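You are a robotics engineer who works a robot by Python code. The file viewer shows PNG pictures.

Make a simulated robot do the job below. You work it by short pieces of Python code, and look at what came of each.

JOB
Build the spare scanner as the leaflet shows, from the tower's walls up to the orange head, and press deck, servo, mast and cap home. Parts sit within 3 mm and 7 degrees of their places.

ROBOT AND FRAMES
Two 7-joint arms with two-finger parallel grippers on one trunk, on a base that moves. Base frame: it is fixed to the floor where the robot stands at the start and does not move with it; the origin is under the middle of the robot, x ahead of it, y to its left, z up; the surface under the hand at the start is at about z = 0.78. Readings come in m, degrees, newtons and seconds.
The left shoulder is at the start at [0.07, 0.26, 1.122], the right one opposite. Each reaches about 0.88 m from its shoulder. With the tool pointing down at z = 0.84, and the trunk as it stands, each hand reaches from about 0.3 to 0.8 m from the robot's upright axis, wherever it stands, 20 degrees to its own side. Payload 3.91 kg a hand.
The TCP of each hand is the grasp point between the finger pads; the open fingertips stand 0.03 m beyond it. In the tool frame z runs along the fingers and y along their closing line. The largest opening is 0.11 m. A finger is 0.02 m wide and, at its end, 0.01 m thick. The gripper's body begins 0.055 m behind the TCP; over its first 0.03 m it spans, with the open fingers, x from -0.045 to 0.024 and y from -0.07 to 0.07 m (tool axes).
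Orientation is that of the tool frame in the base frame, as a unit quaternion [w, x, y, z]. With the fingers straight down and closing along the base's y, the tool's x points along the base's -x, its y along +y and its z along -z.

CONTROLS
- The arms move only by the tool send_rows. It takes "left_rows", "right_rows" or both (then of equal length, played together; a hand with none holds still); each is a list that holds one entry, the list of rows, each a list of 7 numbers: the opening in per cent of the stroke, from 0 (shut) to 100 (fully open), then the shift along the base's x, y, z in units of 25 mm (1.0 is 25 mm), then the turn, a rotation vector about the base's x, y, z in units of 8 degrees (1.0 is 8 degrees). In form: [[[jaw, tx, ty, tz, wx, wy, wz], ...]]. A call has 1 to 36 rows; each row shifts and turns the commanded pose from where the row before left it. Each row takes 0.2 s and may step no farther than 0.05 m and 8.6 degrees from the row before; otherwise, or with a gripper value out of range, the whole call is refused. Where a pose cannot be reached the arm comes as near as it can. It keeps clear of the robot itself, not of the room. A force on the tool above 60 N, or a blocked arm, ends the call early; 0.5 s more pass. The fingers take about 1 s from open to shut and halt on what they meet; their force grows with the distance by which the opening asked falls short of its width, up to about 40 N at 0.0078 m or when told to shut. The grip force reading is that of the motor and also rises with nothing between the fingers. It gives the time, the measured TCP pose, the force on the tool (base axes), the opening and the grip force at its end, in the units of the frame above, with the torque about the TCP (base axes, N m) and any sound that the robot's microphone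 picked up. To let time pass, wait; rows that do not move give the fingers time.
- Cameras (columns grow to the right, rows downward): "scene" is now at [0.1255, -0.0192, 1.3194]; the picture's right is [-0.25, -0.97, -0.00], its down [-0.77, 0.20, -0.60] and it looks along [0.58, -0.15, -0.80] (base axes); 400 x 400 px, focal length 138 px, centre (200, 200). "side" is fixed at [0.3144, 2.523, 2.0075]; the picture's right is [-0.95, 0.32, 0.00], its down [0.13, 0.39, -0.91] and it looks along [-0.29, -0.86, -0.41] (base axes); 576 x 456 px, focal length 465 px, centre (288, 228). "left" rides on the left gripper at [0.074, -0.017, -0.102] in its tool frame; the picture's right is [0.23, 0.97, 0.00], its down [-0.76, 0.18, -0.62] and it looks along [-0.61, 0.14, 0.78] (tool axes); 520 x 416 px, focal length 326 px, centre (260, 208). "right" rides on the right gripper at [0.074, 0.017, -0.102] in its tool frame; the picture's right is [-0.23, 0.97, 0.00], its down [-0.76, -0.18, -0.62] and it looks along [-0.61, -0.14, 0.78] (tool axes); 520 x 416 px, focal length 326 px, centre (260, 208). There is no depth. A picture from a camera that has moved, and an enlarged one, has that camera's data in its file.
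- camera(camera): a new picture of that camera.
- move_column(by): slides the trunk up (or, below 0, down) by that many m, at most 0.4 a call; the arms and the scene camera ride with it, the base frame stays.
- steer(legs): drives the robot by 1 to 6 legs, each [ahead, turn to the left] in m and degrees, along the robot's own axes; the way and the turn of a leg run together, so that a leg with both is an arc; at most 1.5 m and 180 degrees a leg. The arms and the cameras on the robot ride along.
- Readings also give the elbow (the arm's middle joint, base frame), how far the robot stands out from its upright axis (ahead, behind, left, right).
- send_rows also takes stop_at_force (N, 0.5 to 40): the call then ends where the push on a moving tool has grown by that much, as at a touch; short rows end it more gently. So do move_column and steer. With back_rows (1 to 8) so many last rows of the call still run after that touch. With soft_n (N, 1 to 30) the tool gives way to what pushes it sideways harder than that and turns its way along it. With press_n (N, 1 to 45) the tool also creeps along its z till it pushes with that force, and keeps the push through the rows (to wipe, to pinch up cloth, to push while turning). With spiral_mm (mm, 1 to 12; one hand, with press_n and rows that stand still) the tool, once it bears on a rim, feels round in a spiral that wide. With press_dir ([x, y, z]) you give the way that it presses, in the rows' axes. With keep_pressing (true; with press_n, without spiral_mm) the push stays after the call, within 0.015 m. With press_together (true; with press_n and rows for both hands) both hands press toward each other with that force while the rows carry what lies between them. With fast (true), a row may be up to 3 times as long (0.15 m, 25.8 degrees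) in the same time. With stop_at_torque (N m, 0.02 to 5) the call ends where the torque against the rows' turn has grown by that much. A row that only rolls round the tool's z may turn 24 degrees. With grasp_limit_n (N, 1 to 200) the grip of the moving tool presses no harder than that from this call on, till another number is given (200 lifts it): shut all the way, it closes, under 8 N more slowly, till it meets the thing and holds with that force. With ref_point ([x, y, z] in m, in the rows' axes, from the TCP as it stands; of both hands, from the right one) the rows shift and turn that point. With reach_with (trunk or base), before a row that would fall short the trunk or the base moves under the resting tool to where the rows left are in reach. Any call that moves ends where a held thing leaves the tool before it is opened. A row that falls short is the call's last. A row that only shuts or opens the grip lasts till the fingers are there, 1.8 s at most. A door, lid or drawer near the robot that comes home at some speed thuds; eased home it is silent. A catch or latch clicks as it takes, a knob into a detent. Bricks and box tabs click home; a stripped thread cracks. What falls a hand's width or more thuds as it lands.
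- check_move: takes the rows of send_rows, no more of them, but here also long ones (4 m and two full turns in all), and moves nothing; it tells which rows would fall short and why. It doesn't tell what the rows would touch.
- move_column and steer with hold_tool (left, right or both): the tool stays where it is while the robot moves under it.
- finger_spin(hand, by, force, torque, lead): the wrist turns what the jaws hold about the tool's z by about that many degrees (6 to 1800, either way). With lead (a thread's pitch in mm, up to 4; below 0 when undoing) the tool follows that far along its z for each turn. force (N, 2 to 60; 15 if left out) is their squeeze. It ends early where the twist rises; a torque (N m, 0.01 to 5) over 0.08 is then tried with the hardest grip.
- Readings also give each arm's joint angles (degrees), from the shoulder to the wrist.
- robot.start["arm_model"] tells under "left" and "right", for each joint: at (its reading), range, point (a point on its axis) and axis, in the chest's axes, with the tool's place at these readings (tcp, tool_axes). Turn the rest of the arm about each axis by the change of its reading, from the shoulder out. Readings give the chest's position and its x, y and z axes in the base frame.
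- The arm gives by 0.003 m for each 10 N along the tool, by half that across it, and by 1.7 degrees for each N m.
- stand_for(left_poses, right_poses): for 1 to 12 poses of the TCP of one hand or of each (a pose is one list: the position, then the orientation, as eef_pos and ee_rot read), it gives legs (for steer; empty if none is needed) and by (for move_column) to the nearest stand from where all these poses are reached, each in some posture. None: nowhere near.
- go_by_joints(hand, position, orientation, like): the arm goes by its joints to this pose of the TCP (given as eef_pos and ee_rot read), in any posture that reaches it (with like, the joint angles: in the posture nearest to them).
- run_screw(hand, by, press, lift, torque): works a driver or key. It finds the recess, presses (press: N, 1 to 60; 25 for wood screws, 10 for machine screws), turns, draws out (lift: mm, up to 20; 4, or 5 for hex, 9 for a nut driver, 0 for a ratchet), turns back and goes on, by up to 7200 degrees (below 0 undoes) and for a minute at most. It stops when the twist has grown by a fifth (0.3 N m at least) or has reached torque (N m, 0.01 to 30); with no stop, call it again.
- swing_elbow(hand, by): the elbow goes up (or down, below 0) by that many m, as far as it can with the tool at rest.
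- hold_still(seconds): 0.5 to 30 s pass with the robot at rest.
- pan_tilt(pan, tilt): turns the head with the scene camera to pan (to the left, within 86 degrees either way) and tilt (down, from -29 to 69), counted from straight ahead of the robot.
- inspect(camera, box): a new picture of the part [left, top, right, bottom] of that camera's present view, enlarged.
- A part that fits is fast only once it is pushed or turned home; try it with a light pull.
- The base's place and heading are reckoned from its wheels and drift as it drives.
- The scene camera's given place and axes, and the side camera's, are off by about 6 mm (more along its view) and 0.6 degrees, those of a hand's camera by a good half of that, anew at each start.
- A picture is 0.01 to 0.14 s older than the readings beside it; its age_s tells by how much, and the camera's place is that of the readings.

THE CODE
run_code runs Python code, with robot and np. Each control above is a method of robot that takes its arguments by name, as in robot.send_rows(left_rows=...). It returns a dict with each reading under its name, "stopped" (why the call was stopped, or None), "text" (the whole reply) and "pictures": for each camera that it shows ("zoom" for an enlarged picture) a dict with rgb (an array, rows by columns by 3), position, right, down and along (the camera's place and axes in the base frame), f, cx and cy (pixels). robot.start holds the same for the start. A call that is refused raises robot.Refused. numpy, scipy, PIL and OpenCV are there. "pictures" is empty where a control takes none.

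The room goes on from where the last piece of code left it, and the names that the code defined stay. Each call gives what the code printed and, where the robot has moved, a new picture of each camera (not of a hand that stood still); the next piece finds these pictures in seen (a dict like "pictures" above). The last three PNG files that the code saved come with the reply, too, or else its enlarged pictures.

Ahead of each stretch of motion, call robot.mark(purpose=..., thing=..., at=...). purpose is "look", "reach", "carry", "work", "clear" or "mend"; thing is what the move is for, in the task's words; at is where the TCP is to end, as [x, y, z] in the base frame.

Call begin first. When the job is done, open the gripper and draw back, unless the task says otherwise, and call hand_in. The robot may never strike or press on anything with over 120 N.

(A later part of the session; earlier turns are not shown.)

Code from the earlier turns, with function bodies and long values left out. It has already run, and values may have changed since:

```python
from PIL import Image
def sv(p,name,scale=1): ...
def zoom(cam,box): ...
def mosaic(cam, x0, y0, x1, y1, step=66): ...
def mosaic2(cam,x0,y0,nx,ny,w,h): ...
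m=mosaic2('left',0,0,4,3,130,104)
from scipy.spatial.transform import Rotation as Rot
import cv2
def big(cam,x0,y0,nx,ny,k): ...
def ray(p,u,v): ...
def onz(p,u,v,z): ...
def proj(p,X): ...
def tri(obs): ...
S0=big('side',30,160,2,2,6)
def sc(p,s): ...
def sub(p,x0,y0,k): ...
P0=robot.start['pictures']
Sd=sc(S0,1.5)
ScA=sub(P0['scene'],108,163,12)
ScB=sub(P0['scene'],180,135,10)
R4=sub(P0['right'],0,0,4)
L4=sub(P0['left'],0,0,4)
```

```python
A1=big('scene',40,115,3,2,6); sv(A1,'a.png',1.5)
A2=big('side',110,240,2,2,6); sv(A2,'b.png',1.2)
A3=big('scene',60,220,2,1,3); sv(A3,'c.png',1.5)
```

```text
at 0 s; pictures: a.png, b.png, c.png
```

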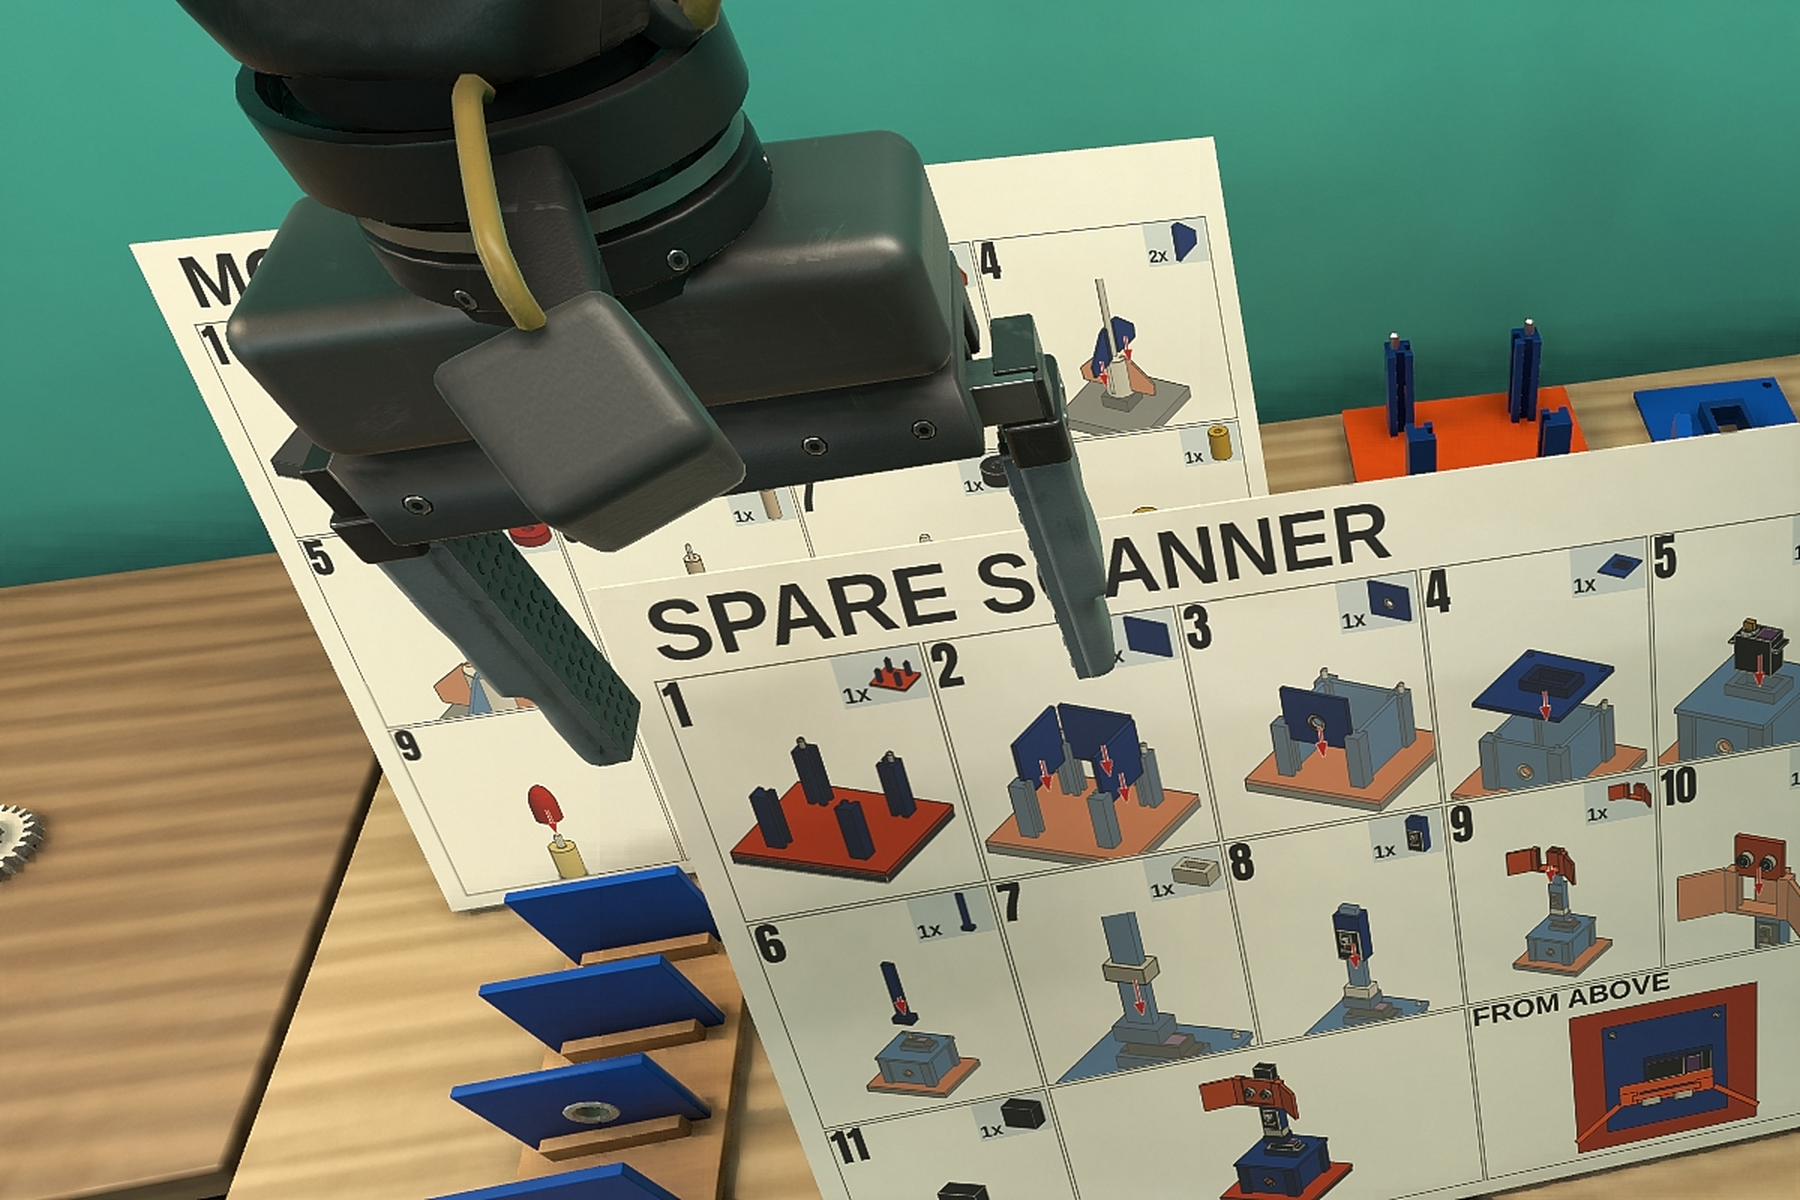

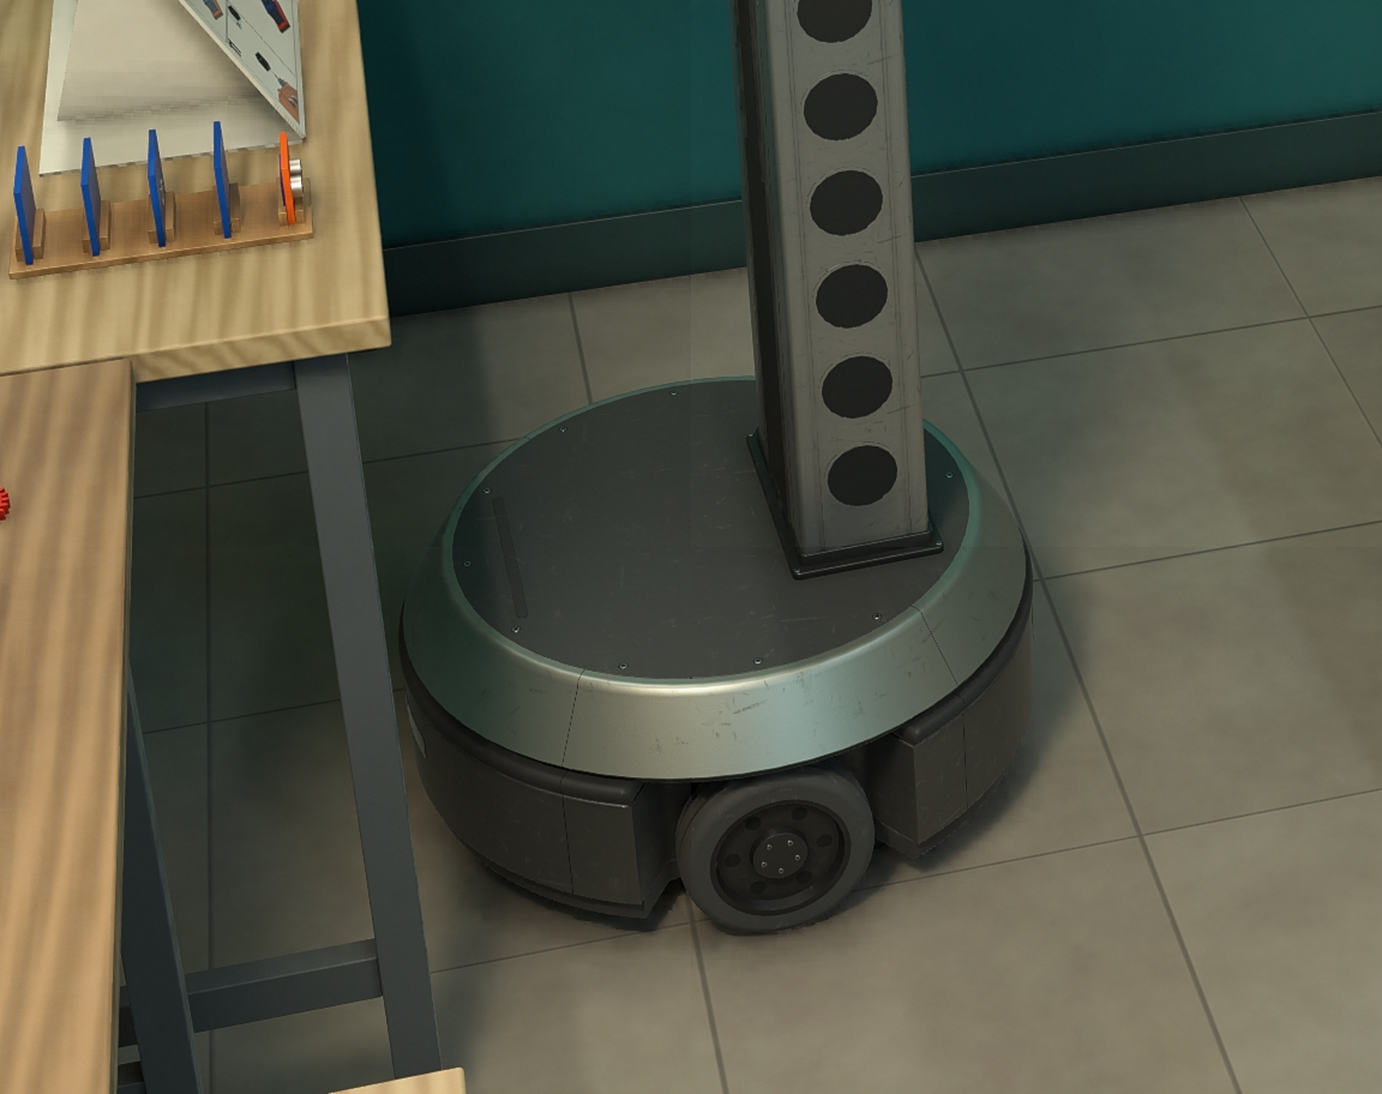

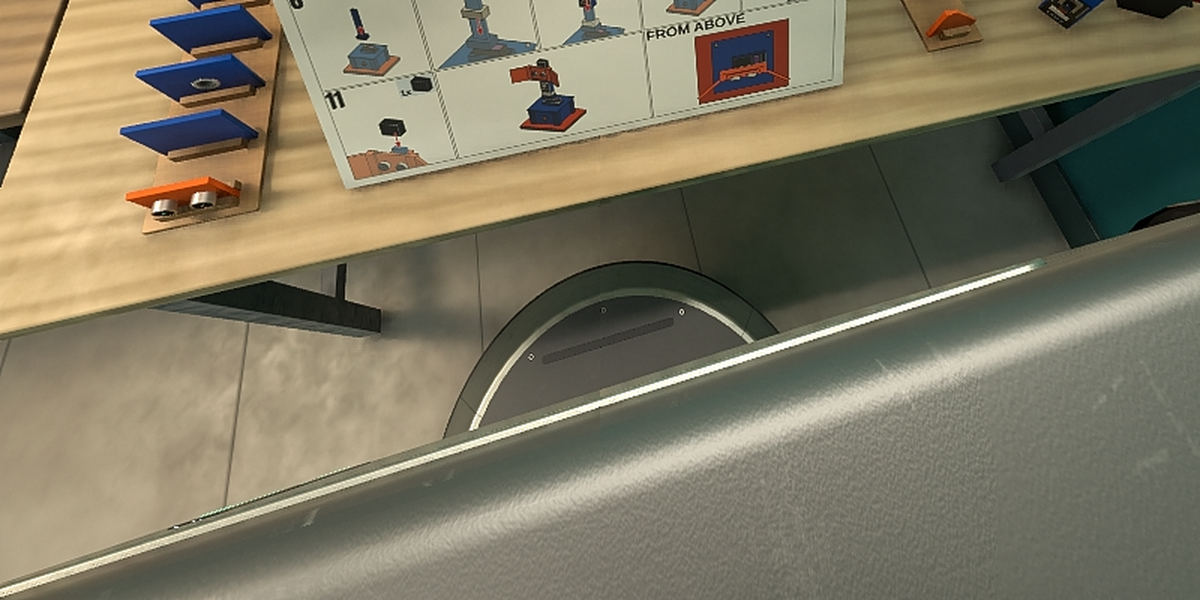

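```python
from scipy.optimize import least_squares
A1s=sc(A1,1.5);A3s=sc(A3,1.5)
ScC=sub(P0['scene'],60,190,400/90)
def corr(p,e):
    q=dict(p);R=Rot.from_rotvec(e[3:6]).as_matrix()
    q['position']=np.array(p['position'])+e[:3]
    for k in('right','down','along'):q[k]=R@np.array(p[k])
    return q
pts={
'l1_tr':[('side',Sd,800,285),('scene',ScB,706,258),('right',R4,1652,428)],
'l1_tl':[('side',Sd,775,527),('left',L4,1437,1090),('scene',A1s,590,590)],
'l1_bl':[('side',Sd,1102,888),('scene',ScA,345,1187)],
'l1_br':[('side',Sd,1083,610),('scene',ScA,1670,910)],
'l2_tl':[('side',Sd,278,733),('scene',A1s,130,244)],
'l2_tr':[('side',Sd,382,437),('scene',A1s,1213,137)],
'l2_bl':[('side',Sd,672,1122),('scene',A1s,453,911)],
'mast':[('side',Sd,584,484),('right',R4,1408,848)],
'pinR':[('side',Sd,297,608),('scene',ScB,299,158)],
'pinL':[('side',Sd,274,662),('scene',ScB,149,174)],
'postFR':[('scene',ScB,329,260),('right',R4,1474,941)],
'spacer':[('side',Sd,672,402),('scene',ScB,1250,358)],
'sleeve':[('side',Sd,1033,420),('scene',ScB,1235,805)],
'headsock':[('side',Sd,546,548),('right',R4,928,828)],
'wing':[('scene',ScB,842,331),('right',R4,637,822)],
'yellow':[('side',Sd,538,396),('scene',ScB,1139,226),('right',R4,148,1013)],
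'T_corner':[('side',Sd,371,385),('scene',ScB,1200,117)],
'deckhole':[('scene',ScB,564,227),('right',R4,994,1038)],
'baseBR':[('scene',ScB,337,230),('right',R4,1340,1034)],
'baseBL':[('scene',ScB,92,256),('right',R4,1717,995),('side',Sd,249,786)],
'w1':[('scene',ScC,118,263),('left',L4,1903,381)],
'w2':[('scene',A1s,452,1093),('left',L4,1800,531)],
'w3':[('scene',A1s,481,991),('left',L4,1711,660)],
'w2r':[('scene',A1s,644,1059),('left',L4,1582,470),('side',Sd,910,884)],
'w3r':[('scene',A1s,661,961),('left',L4,1507,608),('side',Sd,828,894)],
'T_fin':[('scene',ScB,703,656),('right',R4,929,194)],
'tipL1':[('scene',A1s,1094,672)],
'tipL2':[('side',Sd,907,469),('scene',A1s,612,760)],
}
known={'tipL1':[0.3784,0.0787-0.06,1.0616],'tipL2':[0.3784,0.0787+0.062,1.0616]}
cams=['scene','side','left','right'];names=list(pts)
X0=[known[n] if n in known else tri([o[1:] for o in pts[n]])[0] for n in names]
def res(x):
    E=x[:24].reshape(4,6);X=x[24:].reshape(-1,3);r=[]
    for i,c in enumerate(cams):
        s=1 if i<2 else .55
        r+=list(E[i,:3]/(.005*s))+list(E[i,3:]/np.radians(.5*s))
    for n,Xi in zip(names,X):
        for c,p,u,v in pts[n]:
            r+=list((proj(corr(p,E[cams.index(c)]),Xi)-[u,v])/3)
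        if n in known:r+=list((Xi-known[n])/.004)
        if n.startswith('T_'):r.append((Xi[2]-.782)/.01)
    return np.array(r)
s=least_squares(res,np.r_[np.zeros(24),np.ravel(X0)],loss='soft_l1')
E0=dict(zip(cams,s.x[:24].reshape(4,6)));M=dict(zip(names,s.x[24:].reshape(-1,3)))
for c in cams:print(c,E0[c][:3]*1e3,np.degrees(E0[c][3:]))
for n in names:print(n,M[n],[np.round(proj(corr(p,E0[c]),M[n])-[u,v]).tolist() for c,p,u,v in pts[n]])
c3=corr(A3s,E0['scene'])
print('leg',onz(c3,380,310,0),onz(c3,380,332,0),onz(c3,997,168,0),'edge',onz(c3,600,203,.78),onz(c3,600,206,0))
r4=corr(R4,E0['right'])
print('foot2',onz(r4,2030,385,.782),onz(r4,1935,725,.782),'foot1',onz(r4,1280,200,.782),'cap',[onz(r4,*a,.8) for a in[(1914,494),(1990,412),(1880,476)]])
```

```text
scene [11.2562  2.1224 -3.0802] [-0.0912  0.2358 -0.0204]
side [1.261  0.9402 0.3916] [ 0.3289 -0.2802 -0.0563]
left [-0.8439 -2.2683  0.5674] [ 0.0477  0.1315 -0.031 ]
right [1.0543 1.093  1.0145] [-0.0366 -0.2925  0.1456]
l1_tr [ 0.4402 -0.2556  1.0468] [[-1.0, -2.0], [-0.0, 0.0], [-0.0, -0.0]]
l1_tl [0.456  0.1639 1.0481] [[-1.0, -1.0], [-1.0, 0.0], [-1.0, 1.0]]
l1_bl [0.3066 0.1704 0.7897] [[-1.0, -0.0], [0.0, 0.0]]
l1_br [ 0.289  -0.2485  0.789 ] [[3.0, 1.0], [-0.0, -1.0]]
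l2_tl [0.6981 0.3632 1.0494] [[0.0, 0.0], [0.0, -0.0]]
l2_tr [ 0.6798 -0.0551  1.0489] [[-1.0, -2.0], [-0.0, 1.0]]
l2_bl [0.5488 0.3697 0.7896] [[-1.0, -0.0], [0.0, 1.0]]
mast [ 0.5947 -0.2594  0.9236] [[-2.0, -1.0], [-0.0, -1.0]]
pinR [ 0.7762 -0.2366  0.8688] [[1.0, 1.0], [0.0, -1.0]]
pinL [ 0.7822 -0.1533  0.8685] [[1.0, 1.0], [0.0, -1.0]]
postFR [ 0.6964 -0.2299  0.8593] [[1.0, 2.0], [0.0, 1.0]]
spacer [ 0.5672 -0.7313  0.7971] [[0.0, 0.0], [0.0, -0.0]]
sleeve [ 0.3054 -0.4814  0.8441] [[-1.0, -0.0], [0.0, 0.0]]
headsock [ 0.6388 -0.3983  0.8235] [[2.0, 1.0], [0.0, 1.0]]
wing [ 0.6066 -0.4857  0.8345] [[-0.0, -0.0], [-0.0, -0.0]]
yellow [ 0.659  -0.7114  0.8221] [[-0.0, -0.0], [-1.0, 1.0], [-0.0, 0.0]]
T_corner [ 0.7965 -0.886   0.7823] [[0.0, 1.0], [0.0, -1.0]]
deckhole [ 0.7784 -0.4122  0.7903] [[0.0, 0.0], [0.0, 0.0]]
baseBR [ 0.7975 -0.2709  0.8001] [[-0.0, -1.0], [-0.0, -0.0]]
baseBL [ 0.8079 -0.123   0.8005] [[1.0, -0.0], [0.0, -1.0], [-1.0, -0.0]]
w1 [0.3708 0.3131 0.845 ] [[2.0, 0.0], [1.0, 0.0]]
w2 [0.4153 0.3103 0.8467] [[1.0, 0.0], [1.0, 1.0]]
w3 [0.4588 0.3068 0.8488] [[0.0, 0.0], [0.0, 0.0]]
w2r [0.4124 0.2398 0.8469] [[-1.0, -0.0], [-0.0, -1.0], [-1.0, -0.0]]
w3r [0.4569 0.2383 0.8473] [[-1.0, -1.0], [-1.0, -1.0], [-0.0, 0.0]]
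T_fin [ 0.4587 -0.3484  0.7853] [[1.0, 1.0], [1.0, 1.0]]
tipL1 [0.3763 0.0185 1.0596] [[-0.0, -0.0]]
tipL2 [0.3757 0.1406 1.061 ] [[9.0, 3.0], [0.0, -3.0]]
leg [0.3371 0.3882 0.    ] [0.3037 0.3886 0.    ] [ 0.2803 -0.8199  0.    ] edge [ 0.2493 -0.0223  0.78  ] [ 0.4076 -0.0286  0.    ]
foot2 [ 0.5825 -0.0473  0.782 ] [ 0.7052 -0.0514  0.782 ] foot1 [ 0.4821 -0.2568  0.782 ] cap [array([ 0.6004, -0.085 ,  0.8   ]), array([ 0.5788, -0.0685,  0.8   ]), array([ 0.5921, -0.0958,  0.8   ])]
at 0 s; pictures: none, as the robot has not moved
```

```python
AM=robot.start['arm_model']
def rv(a): return Rot.from_rotvec(a).as_matrix()
def Rz(d): 
    c,s_=np.cos(np.radians(d)),np.sin(np.radians(d));return np.array([[c,-s_,0],[s_,c,0],[0,0,1]])
def rod(a,t):
    K=np.array([[0,-a[2],a[1]],[a[2],0,-a[0]],[-a[1],a[0],0]]);return np.eye(3)+np.sin(t)*K+(1-np.cos(t))*K@K
AMn={h:dict(at=np.array(m['at']),pt=np.array(m['point']),ax=np.array(m['axis'])/np.linalg.norm(m['axis'],axis=1)[:,None],tcp=np.array(m['tcp']),R=np.array(m['tool_axes']).T,rg=np.array(m['range'])) for h,m in AM.items()}
def fk(h,q,cp=np.zeros(3),cR=np.eye(3)):
    m=AMn[h];R=cR.copy();t=np.array(cp,float);P=[];A=[]
    for i in range(7):
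        P.append(R@m['pt'][i]+t);A.append(R@m['ax'][i])
        Ri=rod(m['ax'][i],np.radians(q[i]-m['at'][i]))
        t=t+R@(m['pt'][i]-Ri@m['pt'][i]);R=R@Ri
    return np.array(P),np.array(A),R@m['tcp']+t,R@m['R']
RD=np.diag([-1.,1,-1])
def down(yaw): return Rz(yaw)@RD
def q2R(q): return Rot.from_quat([q[1],q[2],q[3],q[0]]).as_matrix()
def R2q(R): q=Rot.from_matrix(R).as_quat();return [float(q[3]),float(q[0]),float(q[1]),float(q[2])]
def quad(a,b,c,d,n=40):
    u,v=np.meshgrid(np.linspace(0,1,n),np.linspace(0,1,n));u=u.ravel()[:,None];v=v.ravel()[:,None]
    return (1-v)*((1-u)*a+u*b)+v*((1-u)*c+u*d)
M['l2_br']=M['l2_bl']+M['l2_tr']-M['l2_tl']
OB=np.vstack([quad(M['l1_tl'],M['l1_tr'],M['l1_bl'],M['l1_br']),quad(M['l2_tl'],M['l2_tr'],M['l2_bl'],M['l2_br'])])
def segd(a,b,P):
    d=b-a;t=np.clip((P-a)@d/(d@d),0,1);return np.linalg.norm(P-a-t[:,None]*d,axis=1).min()
def boxd(Pl,lo,hi):
    return np.linalg.norm(np.maximum(np.maximum(np.array(lo)-Pl,Pl-np.array(hi)),0),axis=1).min()
def handclear(p,R,gap=0.03,O=None):
    O=OB if O is None else O
    Pl=(O-p)@R
    return dict(fing=boxd(Pl,[-.011,-gap/2-.018,-.055],[.011,gap/2+.018,.03]),body=boxd(Pl,[-.047,-.07,-.12],[.026,.07,-.055]),cam=boxd(Pl,[.02,-.04,-.135],[.1,.04,-.085]))
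def armclear(P,O=None):
    O=OB if O is None else O
    return dict(up=segd(P[1],P[3],O)-.06,fore=segd(P[3],P[4],O)-.05,w=segd(P[4],P[5],O)-.045,w2=segd(P[5],P[6],O)-.045)
def ik(h,p,R,q0,cp,cR,wel=0.0,wq=0.002):
    rg=AMn[h]['rg']
    def f(q):
        P,A,t,Rt=fk(h,q,cp,cR)
        return np.r_[(t-p)*1000,Rot.from_matrix(Rt@R.T).as_rotvec()*200,(q-q0)*wq,wel*(P[3][2]-cp[2]-0.4)]
    s=least_squares(f,np.clip(q0,rg[:,0]+2.1,rg[:,1]-2.1),bounds=(rg[:,0]+2,rg[:,1]-2),max_nfev=60)
    return s.x,np.linalg.norm(s.fun[:6])
def pose(p,yaw): return list(map(float,p))+R2q(down(yaw))
Lp=[pose([.369,.277,.86],-92),pose([.502,.27,.86],-92),pose([.779,-.195,.875],-94),pose([.742,-.152,.875],-4),pose([.736,-.232,.875],-4),pose([.325,.278,.85],-92),pose([.72,-.19,1.08],-94)]
Rp=[pose([.739,-.19,.89],-4),pose([.739,-.19,1.1],-4),pose([.567,-.731,.82],0),pose([.305,-.481,.85],-40),pose([.745,-.37,.82],0)]
print(robot.stand_for(left_poses=Lp)['text'])
print(robot.stand_for(left_poses=Lp,right_poses=Rp)['text'])
print(robot.stand_for(right_poses=Lp+Rp)['text'])
st=robot.start
for h in('left','right'):
    P,A,t,R=fk(h,st[h+'_joint angles'],np.array(st['chest position']),np.array(st['chest axes']).T);print(t,st[h+'_eef_pos'],P[3],armclear(P),handclear(t,R,.11))
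print(st['left_ee_rot'],type(st['left_eef_pos']))
```

```text
legs: [[0.0, -56.3], [0.2704, 0.0], [0.0, 41.3]]
by: 0.0
legs: [[0.0, -45.0], [0.3182, 0.0], [0.0, 45.0]]
by: 0.2
legs: [[0.0, -63.4], [0.1677, 0.0], [0.0, 123.4]]
by: 0.1
[0.3795 0.0798 1.0917] [0.3784, 0.0787, 1.0916] [0.3693 0.3267 1.3472] {'up': np.float64(0.26349016206442566), 'fore': np.float64(0.2662197780171471), 'w': np.float64(0.2000725357933249), 'w2': np.float64(0.14828822260137686)} {'fing': np.float64(0.0585078038134582), 'body': np.float64(0.10190822194980617), 'cam': np.float64(0.15828628445492535)}
[ 0.4559 -0.3174  1.0629] [0.4552, -0.3175, 1.062] [ 0.2887 -0.4963  1.3238] {'up': np.float64(0.2768794044221198), 'fore': np.float64(0.22643171903519388), 'w': np.float64(0.17077221837087353), 'w2': np.float64(0.11906070380770441)} {'fing': np.float64(0.004304253084128197), 'body': np.float64(0.07113483444509709), 'cam': np.float64(0.10354331466400374)}
[-0.001, -0.001, 1.0, 0.0] <class 'list'>
at 0 s; pictures: scene, side
```

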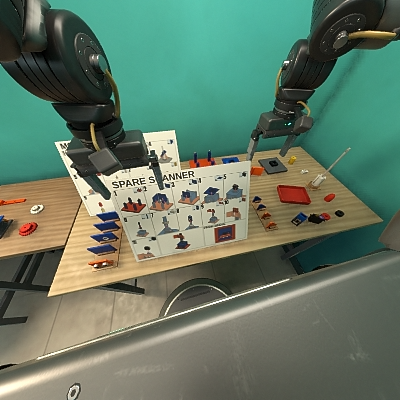

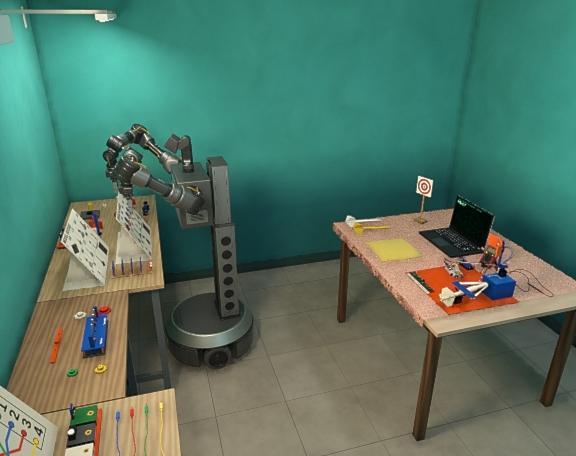

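```python
qL0=np.array(st['left_joint angles']);qR0=np.array(st['right_joint angles'])
Lt={'w1':([.369,.277,.86],-92),'w4':([.502,.27,.86],-92),'sens':([.325,.278,.85],-92),'liftw1':([.369,.22,1.14],-92),'back':([.779,-.195,.875],-94),'backhi':([.779,-.195,1.0],-94),'lw':([.742,-.152,.875],-4),'rw':([.736,-.232,.875],-4),'senshi':([.72,-.19,1.1],-94)}
Rt={'ctr':([.739,-.19,.89],-4),'hi':([.739,-.19,1.1],-4),'spacer':([.567,-.731,.82],0),'sleeve':([.305,-.481,.85],-40),'servo':([.29,-.58,.84],-40),'deck':([.745,-.37,.82],0)}
def evalstand(x,y,hd,dz,hands=('left','right')):
    cp=np.array([x,y,1.122+dz]);cR=Rz(hd);print('stand',x,y,hd,dz)
    for h in hands:
        T,q0=(Lt,qL0) if h=='left' else (Rt,qR0)
        for n,(p,yaw) in T.items():
            best=None
            for q7 in(-120,0,120):
                qq=np.r_[100,20,-60,80,-50,30,q7]
                q,e=ik(h,np.array(p),down(yaw),qq,cp,cR,wel=1.0)
                if best is None or e<best[1]-.05:best=(q,e)
            q,e=best;P,_,t,R=fk(h,q,cp,cR)
            print('  ',h,n,np.round(q).astype(int),'err %.1f'%e,'elb',P[3].round(2),'d %.3f'%np.linalg.norm(P[5]-P[1]),'clr %.3f'%min(armclear(P).values()))
evalstand(.18,-.18,-8,.12)
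evalstand(.16,-.12,-15,.12)
evalstand(.2,-.2,0,.12)
```

```text
stand 0.18 -0.18 -8 0.12
   left w1 [ 29 104 -91 141 -35 -33  26] err 0.0 elb [0.31 0.44 1.29] d 0.296 clr 0.076
   left w4 [  69   89 -100  130  -66  -19   42] err 0.0 elb [0.37 0.44 1.22] d 0.353 clr 0.071
   left sens [  36  106 -110  141  -20  -36   13] err 0.0 elb [0.29 0.44 1.3 ] d 0.294 clr 0.093
   left liftw1 [ 168   63 -145  142  -82   53   71] err 137.6 elb [0.39 0.38 1.42] d 0.301 clr 0.196
   left back [  89    1 -114   63  -68   10   68] err 0.0 elb [ 0.66 -0.01  1.22] d 0.587 clr 0.095
   left backhi [ 106    1 -118   72  -68   23   76] err 0.0 elb [ 0.65 -0.    1.33] d 0.562 clr 0.147
   left lw [  88   10 -109   80  -70    2  165] err 0.0 elb [0.66 0.06 1.22] d 0.537 clr 0.070
   left rw [  89   -2 -112   69  -69    6  166] err 0.0 elb [ 0.65 -0.03  1.22] d 0.570 clr 0.101
   left senshi [ 121    5 -118   91  -65   31   89] err 0.0 elb [0.61 0.03 1.43] d 0.508 clr 0.188
   right ctr [  85  -17 -105   47  -77    6  152] err 0.0 elb [ 0.58 -0.36  1.21] d 0.608 clr 0.102
   right hi [ 128  -21 -141   72  -32   51 -170] err 0.0 elb [ 0.52 -0.34  1.44] d 0.587 clr 0.192
   right spacer [  85   60 -116   91  -59   -3  112] err 0.0 elb [ 0.38 -0.79  1.21] d 0.510 clr 0.296
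   right sleeve [  81   39 -145  142  -44  -40 -154] err 61.3 elb [ 0.48 -0.71  1.17] d 0.294 clr 0.206
   right servo [  85   76 -145  142  -43  -40  168] err 27.1 elb [ 0.27 -0.82  1.21] d 0.293 clr 0.296
   right deck [ 77   7 -99  60 -75  -6 135] err 0.0 elb [ 0.58 -0.52  1.15] d 0.586 clr 0.213
stand 0.16 -0.12 -15 0.12
   left w1 [-36 106 -53 142   0 -35  22] err 22.3 elb [0.45 0.46 1.3 ] d 0.290 clr 0.090
   left w4 [  67   89 -102  136  -65  -24   55] err 0.0 elb [0.42 0.47 1.22] d 0.323 clr 0.071
   left sens [  24  101 -115  142    0  -39    8] err 23.3 elb [0.36 0.49 1.27] d 0.290 clr 0.105
   left liftw1 [ 168   64 -145  142  -82   57   78] err 149.1 elb [0.44 0.42 1.42] d 0.301 clr 0.191
   left back [  91    0 -121   58  -63   16   73] err 0.0 elb [ 0.65 -0.01  1.23] d 0.601 clr 0.097
   left backhi [ 106    1 -122   67  -67   26   78] err 0.0 elb [0.65 0.   1.33] d 0.576 clr 0.147
   left lw [  89   11 -112   77  -68    4  168] err 0.0 elb [0.67 0.06 1.23] d 0.549 clr 0.070
   left rw [  89   -3 -116   63  -67   11  169] err 0.0 elb [ 0.65 -0.03  1.23] d 0.588 clr 0.103
   left senshi [ 117    6 -114   84  -72   29   88] err 0.0 elb [0.63 0.03 1.4 ] d 0.525 clr 0.184
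   right ctr [  87  -21 -114   41  -71   15  144] err 7.5 elb [ 0.53 -0.32  1.21] d 0.624 clr 0.105
   right hi [ 118  -21 -127   55  -63   47  159] err 5.3 elb [ 0.5  -0.32  1.39] d 0.608 clr 0.193
   right spacer [ 74  48 -94  64 -71  -3  91] err 0.0 elb [ 0.35 -0.71  1.16] d 0.580 clr 0.301
   right sleeve [  91   44 -145  142  -48  -35 -164] err 24.4 elb [ 0.37 -0.71  1.22] d 0.294 clr 0.204
   right servo [  97   71 -145  138  -52  -32  170] err 0.0 elb [ 0.21 -0.77  1.23] d 0.313 clr 0.296
   right deck [ 73  -5 -84  26 -78 -14 103] err 0.0 elb [ 0.52 -0.42  1.14] d 0.630 clr 0.136
stand 0.2 -0.2 0 0.12
   left w1 [ 31  98 -79 140 -49 -29  29] err 0.0 elb [0.26 0.44 1.27] d 0.306 clr 0.076
   left w4 [  91   80 -121  126  -65  -17   40] err 0.0 elb [0.36 0.43 1.23] d 0.367 clr 0.071
   left sens [ 32 102 -94 140 -35 -33  18] err 0.0 elb [0.24 0.44 1.28] d 0.302 clr 0.093
   left liftw1 [ 168   63 -145  142  -82   49   63] err 106.9 elb [0.33 0.39 1.42] d 0.301 clr 0.200
   left back [  93   -9 -124   61  -60   18   71] err 0.0 elb [ 0.64 -0.03  1.24] d 0.597 clr 0.103
   left backhi [ 106   -7 -119   69  -66   26   73] err 0.0 elb [ 0.63 -0.01  1.33] d 0.572 clr 0.147
   left lw [  90    2 -113   78  -68    4  162] err 0.0 elb [0.65 0.05 1.23] d 0.547 clr 0.070
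   left rw [  86   -9 -107   64  -73    4  160] err 0.0 elb [ 0.64 -0.03  1.21] d 0.578 clr 0.093
   left senshi [ 120   -2 -113   87  -67   31   85] err 0.0 elb [0.6  0.02 1.42] d 0.517 clr 0.188
   right ctr [ 106  -16 -145   79  -33   25 -166] err 0.0 elb [ 0.62 -0.34  1.32] d 0.565 clr 0.102
   right hi [ 129  -11 -135   85  -39   43 -166] err 0.0 elb [ 0.57 -0.37  1.46] d 0.543 clr 0.192
   right spacer [  79   76 -112  103  -59  -10  116] err 0.0 elb [ 0.39 -0.82  1.21] d 0.464 clr 0.270
   right sleeve [  61   58 -145  142  -15  -57  170] err 81.7 elb [ 0.44 -0.77  1.12] d 0.290 clr 0.225
   right servo [-64  94 -20 142  -8 -44 140] err 40.3 elb [ 0.3  -0.84  1.22] d 0.290 clr 0.270
   right deck [  82   19 -109   81  -67   -5  153] err 0.0 elb [ 0.63 -0.55  1.18] d 0.536 clr 0.236
at 0 s; pictures: none, as the robot has not moved
```

```python
Rt={'w1':([.369,.285,.86],88),'w2':([.414,.283,.86],88),'w4':([.502,.28,.86],88),'sens':([.325,.278,.85],88),'lift':([.369,.28,1.12],88),'back':([.779,-.195,.875],86),'lw':([.742,-.152,.875],-4),'hi':([.739,-.19,1.1],-4),'hi90':([.739,-.19,1.1],86),'spacer':([.567,-.731,.82],0),'sleeve':([.305,-.481,.85],50),'sleeveup':([.305,-.481,.9],50),'servo':([.29,-.58,.84],50),'deck':([.745,-.37,.82],0),'mast':([.595,-.26,.92],10),'cap':([.59,-.083,.82],50)}
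def evalR(x,y,hd,dz,wel=1.0):
    cp=np.array([x,y,1.122+dz]);cR=Rz(hd);print('stand',x,y,hd,dz,'S',cp+cR@[.07,-.26,0])
    for n,(p,yaw) in Rt.items():
        best=None
        for q7 in(120,0):
            q,e=ik('right',np.array(p),down(yaw),np.r_[100,20,-120,80,-50,30,q7],cp,cR,wel=wel)
            if best is None or e<best[1]-.05:best=(q,e)
        q,e=best;P,_,t,R=fk('right',q,cp,cR)
        print('  ',n,np.round(q).astype(int),'err %.1f'%e,'elb',P[3].round(2),'d %.3f'%np.linalg.norm(P[5]-P[1]),'clr %.3f'%min(armclear(P).values()))
evalR(.09,0,28,.15)
evalR(.06,0,33,.15)
evalR(.05,-.045,42,.15)
evalR(.05,-.045,42,.15,wel=0)
```

```text
stand 0.09 0 28 0.15 S [ 0.2739 -0.1967  1.272 ]
   w1 [  81  -21 -111   80  -71   -5  131] err 0.0 elb [0.49 0.1  1.21] d 0.539 clr 0.075
   w2 [  90  -21 -125   81  -56    5  133] err 0.0 elb [0.5  0.11 1.25] d 0.547 clr 0.073
   w4 [  92  -17 -131   73  -50   13  124] err 0.0 elb [0.53 0.09 1.26] d 0.573 clr 0.078
   sens [  70  -21 -101   80  -82  -18  132] err 3.9 elb [0.48 0.1  1.15] d 0.528 clr 0.042
   lift [ 128  -18 -109   98  -53   31  150] err 0.0 elb [0.45 0.06 1.48] d 0.488 clr 0.208
   back [  99   49 -140   82  -47   11   67] err 0.0 elb [ 0.63 -0.31  1.29] d 0.546 clr 0.127
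   lw [  90   52 -119   90  -61    0  160] err 0.0 elb [ 0.63 -0.32  1.26] d 0.514 clr 0.070
   hi [ 135   52 -145  102  -68   22  163] err 0.0 elb [ 0.58 -0.36  1.43] d 0.466 clr 0.192
   hi90 [ 135   52 -145  102  -68   22   73] err 0.0 elb [ 0.58 -0.36  1.43] d 0.466 clr 0.192
   spacer [  24   85 -120   43    8   43  126] err 0.0 elb [ 0.46 -0.52  1.21] d 0.663 clr 0.173
   sleeve [  68  126 -145  127  -18  -22   44] err 0.0 elb [ 0.24 -0.57  1.33] d 0.368 clr 0.199
   sleeveup [  50  126 -135  133  -11  -20   46] err 0.0 elb [ 0.27 -0.56  1.39] d 0.339 clr 0.208
   servo [  69  130 -145  109  -19   -5   36] err 0.0 elb [ 0.22 -0.57  1.33] d 0.454 clr 0.221
   deck [  93   66 -145   78  -39   11  134] err 0.0 elb [ 0.58 -0.41  1.26] d 0.566 clr 0.163
   mast [ 116   74 -145  127  -61  -12  154] err 0.0 elb [ 0.55 -0.46  1.3 ] d 0.365 clr 0.110
   cap [  90   38 -137  114  -45  -17  137] err 0.0 elb [ 0.65 -0.24  1.25] d 0.426 clr -0.001
stand 0.06 0 33 0.15 S [ 0.2603 -0.1799  1.272 ]
   w1 [  93  -19 -128   88  -51    4  142] err 0.0 elb [0.48 0.13 1.27] d 0.527 clr 0.084
   w2 [  93  -14 -129   85  -51    6  136] err 0.0 elb [0.5  0.12 1.27] d 0.536 clr 0.073
   w4 [  91   -8 -128   75  -53   10  121] err 0.0 elb [0.53 0.08 1.26] d 0.565 clr 0.079
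   sens [  89  -21 -124   89  -56   -1  145] err 0.0 elb [0.46 0.14 1.25] d 0.518 clr 0.093
   lift [ 129  -12 -115  102  -48   31  152] err 0.0 elb [0.45 0.07 1.49] d 0.474 clr 0.208
   back [ 101   53 -145   79  -45   14   65] err 0.0 elb [ 0.62 -0.3   1.29] d 0.559 clr 0.126
   lw [  97   55 -133   88  -53    5  160] err 0.0 elb [ 0.62 -0.3   1.28] d 0.525 clr 0.070
   hi [ 137   59 -145   97  -75   21  157] err 0.0 elb [ 0.57 -0.35  1.41] d 0.479 clr 0.192
   hi90 [ 137   59 -145   97  -75   21   67] err 0.0 elb [ 0.57 -0.35  1.41] d 0.479 clr 0.192
   spacer [-18  78 -82  25  16  53 134] err 0.0 elb [ 0.43 -0.5   1.17] d 0.683 clr 0.153
   sleeve [  69  130 -145  124  -19  -19   46] err 0.0 elb [ 0.24 -0.55  1.33] d 0.383 clr 0.199
   sleeveup [  54  131 -136  130  -14  -16   48] err 0.0 elb [ 0.26 -0.54  1.39] d 0.355 clr 0.208
   servo [  72  134 -145  105  -22   -2   36] err 0.0 elb [ 0.21 -0.55  1.32] d 0.469 clr 0.230
   deck [  92   70 -144   72  -39   15  131] err 0.0 elb [ 0.57 -0.4   1.25] d 0.583 clr 0.158
   mast [ 120   84 -145  123  -67  -10  149] err 0.0 elb [ 0.52 -0.46  1.28] d 0.381 clr 0.110
   cap [  92   45 -140  112  -43  -16  133] err 0.0 elb [ 0.63 -0.24  1.26] d 0.432 clr -0.001
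stand 0.05 -0.045 42 0.15 S [ 0.276  -0.1914  1.272 ]
   w1 [  92  -12 -127   85  -53    5  142] err 0.0 elb [0.48 0.13 1.26] d 0.534 clr 0.084
   w2 [  97  -12 -139   85  -40   11  143] err 0.0 elb [0.48 0.13 1.29] d 0.542 clr 0.073
   w4 [  96   -6 -142   77  -39   17  132] err 0.0 elb [0.52 0.1  1.29] d 0.568 clr 0.076
   sens [  92  -17 -130   88  -49    4  150] err 0.0 elb [0.45 0.15 1.27] d 0.526 clr 0.093
   lift [ 124   -5 -113   99  -58   29  150] err 0.0 elb [0.47 0.07 1.47] d 0.482 clr 0.208
   back [ 103   64 -145   83  -48   11   67] err 0.0 elb [ 0.64 -0.31  1.29] d 0.544 clr 0.126
   lw [ 101   63 -139   92  -51    4  164] err 0.0 elb [ 0.64 -0.31  1.29] d 0.512 clr 0.070
   hi [ 143   69 -145  100  -82   16  160] err 8.8 elb [ 0.59 -0.37  1.38] d 0.465 clr 0.187
   hi90 [ 143   69 -145  100  -82   16   70] err 8.7 elb [ 0.59 -0.37  1.38] d 0.465 clr 0.187
   spacer [ -38   69 -112    9   65   24 -170] err 12.5 elb [ 0.43 -0.52  1.15] d 0.651 clr 0.153
   sleeve [  77  145 -145  126  -31  -21   45] err 7.0 elb [ 0.21 -0.56  1.31] d 0.372 clr 0.197
   sleeveup [  62  141 -145  132  -16  -19   46] err 0.0 elb [ 0.25 -0.55  1.38] d 0.343 clr 0.208
   servo [  76  145 -145  107  -29   -4   36] err 13.5 elb [ 0.21 -0.56  1.32] d 0.459 clr 0.220
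   deck [  95   81 -145   77  -41   10  132] err 0.0 elb [ 0.58 -0.42  1.25] d 0.566 clr 0.161
   mast [  78   94 -100  127  -71  -13  153] err 0.0 elb [ 0.53 -0.47  1.27] d 0.364 clr 0.110
   cap [  92   51 -141  114  -43  -17  137] err 0.0 elb [ 0.65 -0.23  1.26] d 0.423 clr -0.001
stand 0.05 -0.045 42 0.15 S [ 0.276  -0.1914  1.272 ]
   w1 [  86   -8 -117   83  -64   -1  136] err 0.0 elb [0.49 0.12 1.23] d 0.534 clr 0.084
   w2 [  88   -6 -121   82  -59    3  132] err 0.0 elb [0.51 0.11 1.25] d 0.542 clr 0.073
   w4 [  91   -1 -128   74  -53   10  122] err 0.0 elb [0.54 0.08 1.26] d 0.568 clr 0.079
   sens [  85  -13 -118   86  -63   -3  143] err 0.0 elb [0.47 0.13 1.23] d 0.526 clr 0.092
   lift [ 118   -4 -106   97  -68   26  146] err 0.0 elb [0.49 0.07 1.44] d 0.482 clr 0.208
   back [  99   65 -137   82  -52    9   64] err 0.0 elb [ 0.63 -0.32  1.28] d 0.544 clr 0.127
   lw [  91   66 -122   91  -60    0  160] err 0.0 elb [ 0.63 -0.32  1.26] d 0.512 clr 0.070
   hi [ 143   69 -145  100  -82   16  160] err 8.8 elb [ 0.59 -0.37  1.38] d 0.465 clr 0.187
   hi90 [ 143   69 -145  100  -82   16   70] err 8.7 elb [ 0.59 -0.37  1.38] d 0.465 clr 0.187
   spacer [ -38   69 -112    9   65   24 -170] err 12.5 elb [ 0.43 -0.52  1.15] d 0.651 clr 0.153
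   sleeve [  77  145 -145  126  -31  -21   45] err 7.0 elb [ 0.21 -0.56  1.31] d 0.372 clr 0.197
   sleeveup [  62  141 -145  132  -16  -19   46] err 0.0 elb [ 0.25 -0.55  1.38] d 0.343 clr 0.208
   servo [  76  145 -145  107  -29   -4   36] err 13.5 elb [ 0.21 -0.56  1.32] d 0.459 clr 0.220
   deck [  87   82 -134   77  -44    9  130] err 0.0 elb [ 0.58 -0.42  1.25] d 0.566 clr 0.159
   mast [  97   94 -117  127  -73  -13  153] err 0.0 elb [ 0.53 -0.47  1.26] d 0.364 clr 0.110
   cap [  88   54 -134  114  -48  -18  136] err 0.0 elb [ 0.65 -0.25  1.24] d 0.423 clr -0.001
at 0 s; pictures: none, as the robot has not moved
```

```python
import time
t0=time.time()
LF=big('scene',115,165,2,2,6)
RB0=big('right',0,0,6,4,6)
SB0=big('scene',180,135,3,2,6)
print(time.time()-t0)
cs=corr(LF,E0['scene'])
src=proj(cs,np.array([M['l1_tl'],M['l1_tr'],M['l1_br'],M['l1_bl']])).astype(np.float32)
Wd,Hd=3360,2376
Hm=cv2.getPerspectiveTransform(src,np.float32([[0,0],[Wd,0],[Wd,Hd],[0,Hd]]))
flat=cv2.warpPerspective(LF['rgb'],Hm,(Wd,Hd),flags=cv2.INTER_LANCZOS4)
Image.fromarray(flat[300:1700,1300:3360]).save('a.png');Image.fromarray(flat[1000:2376,0:2060]).save('b.png');Image.fromarray(flat[1600:2376,2000:3360]).save('c.png')
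```

```text
14.289142847061157
at 0 s; pictures: c.png
```

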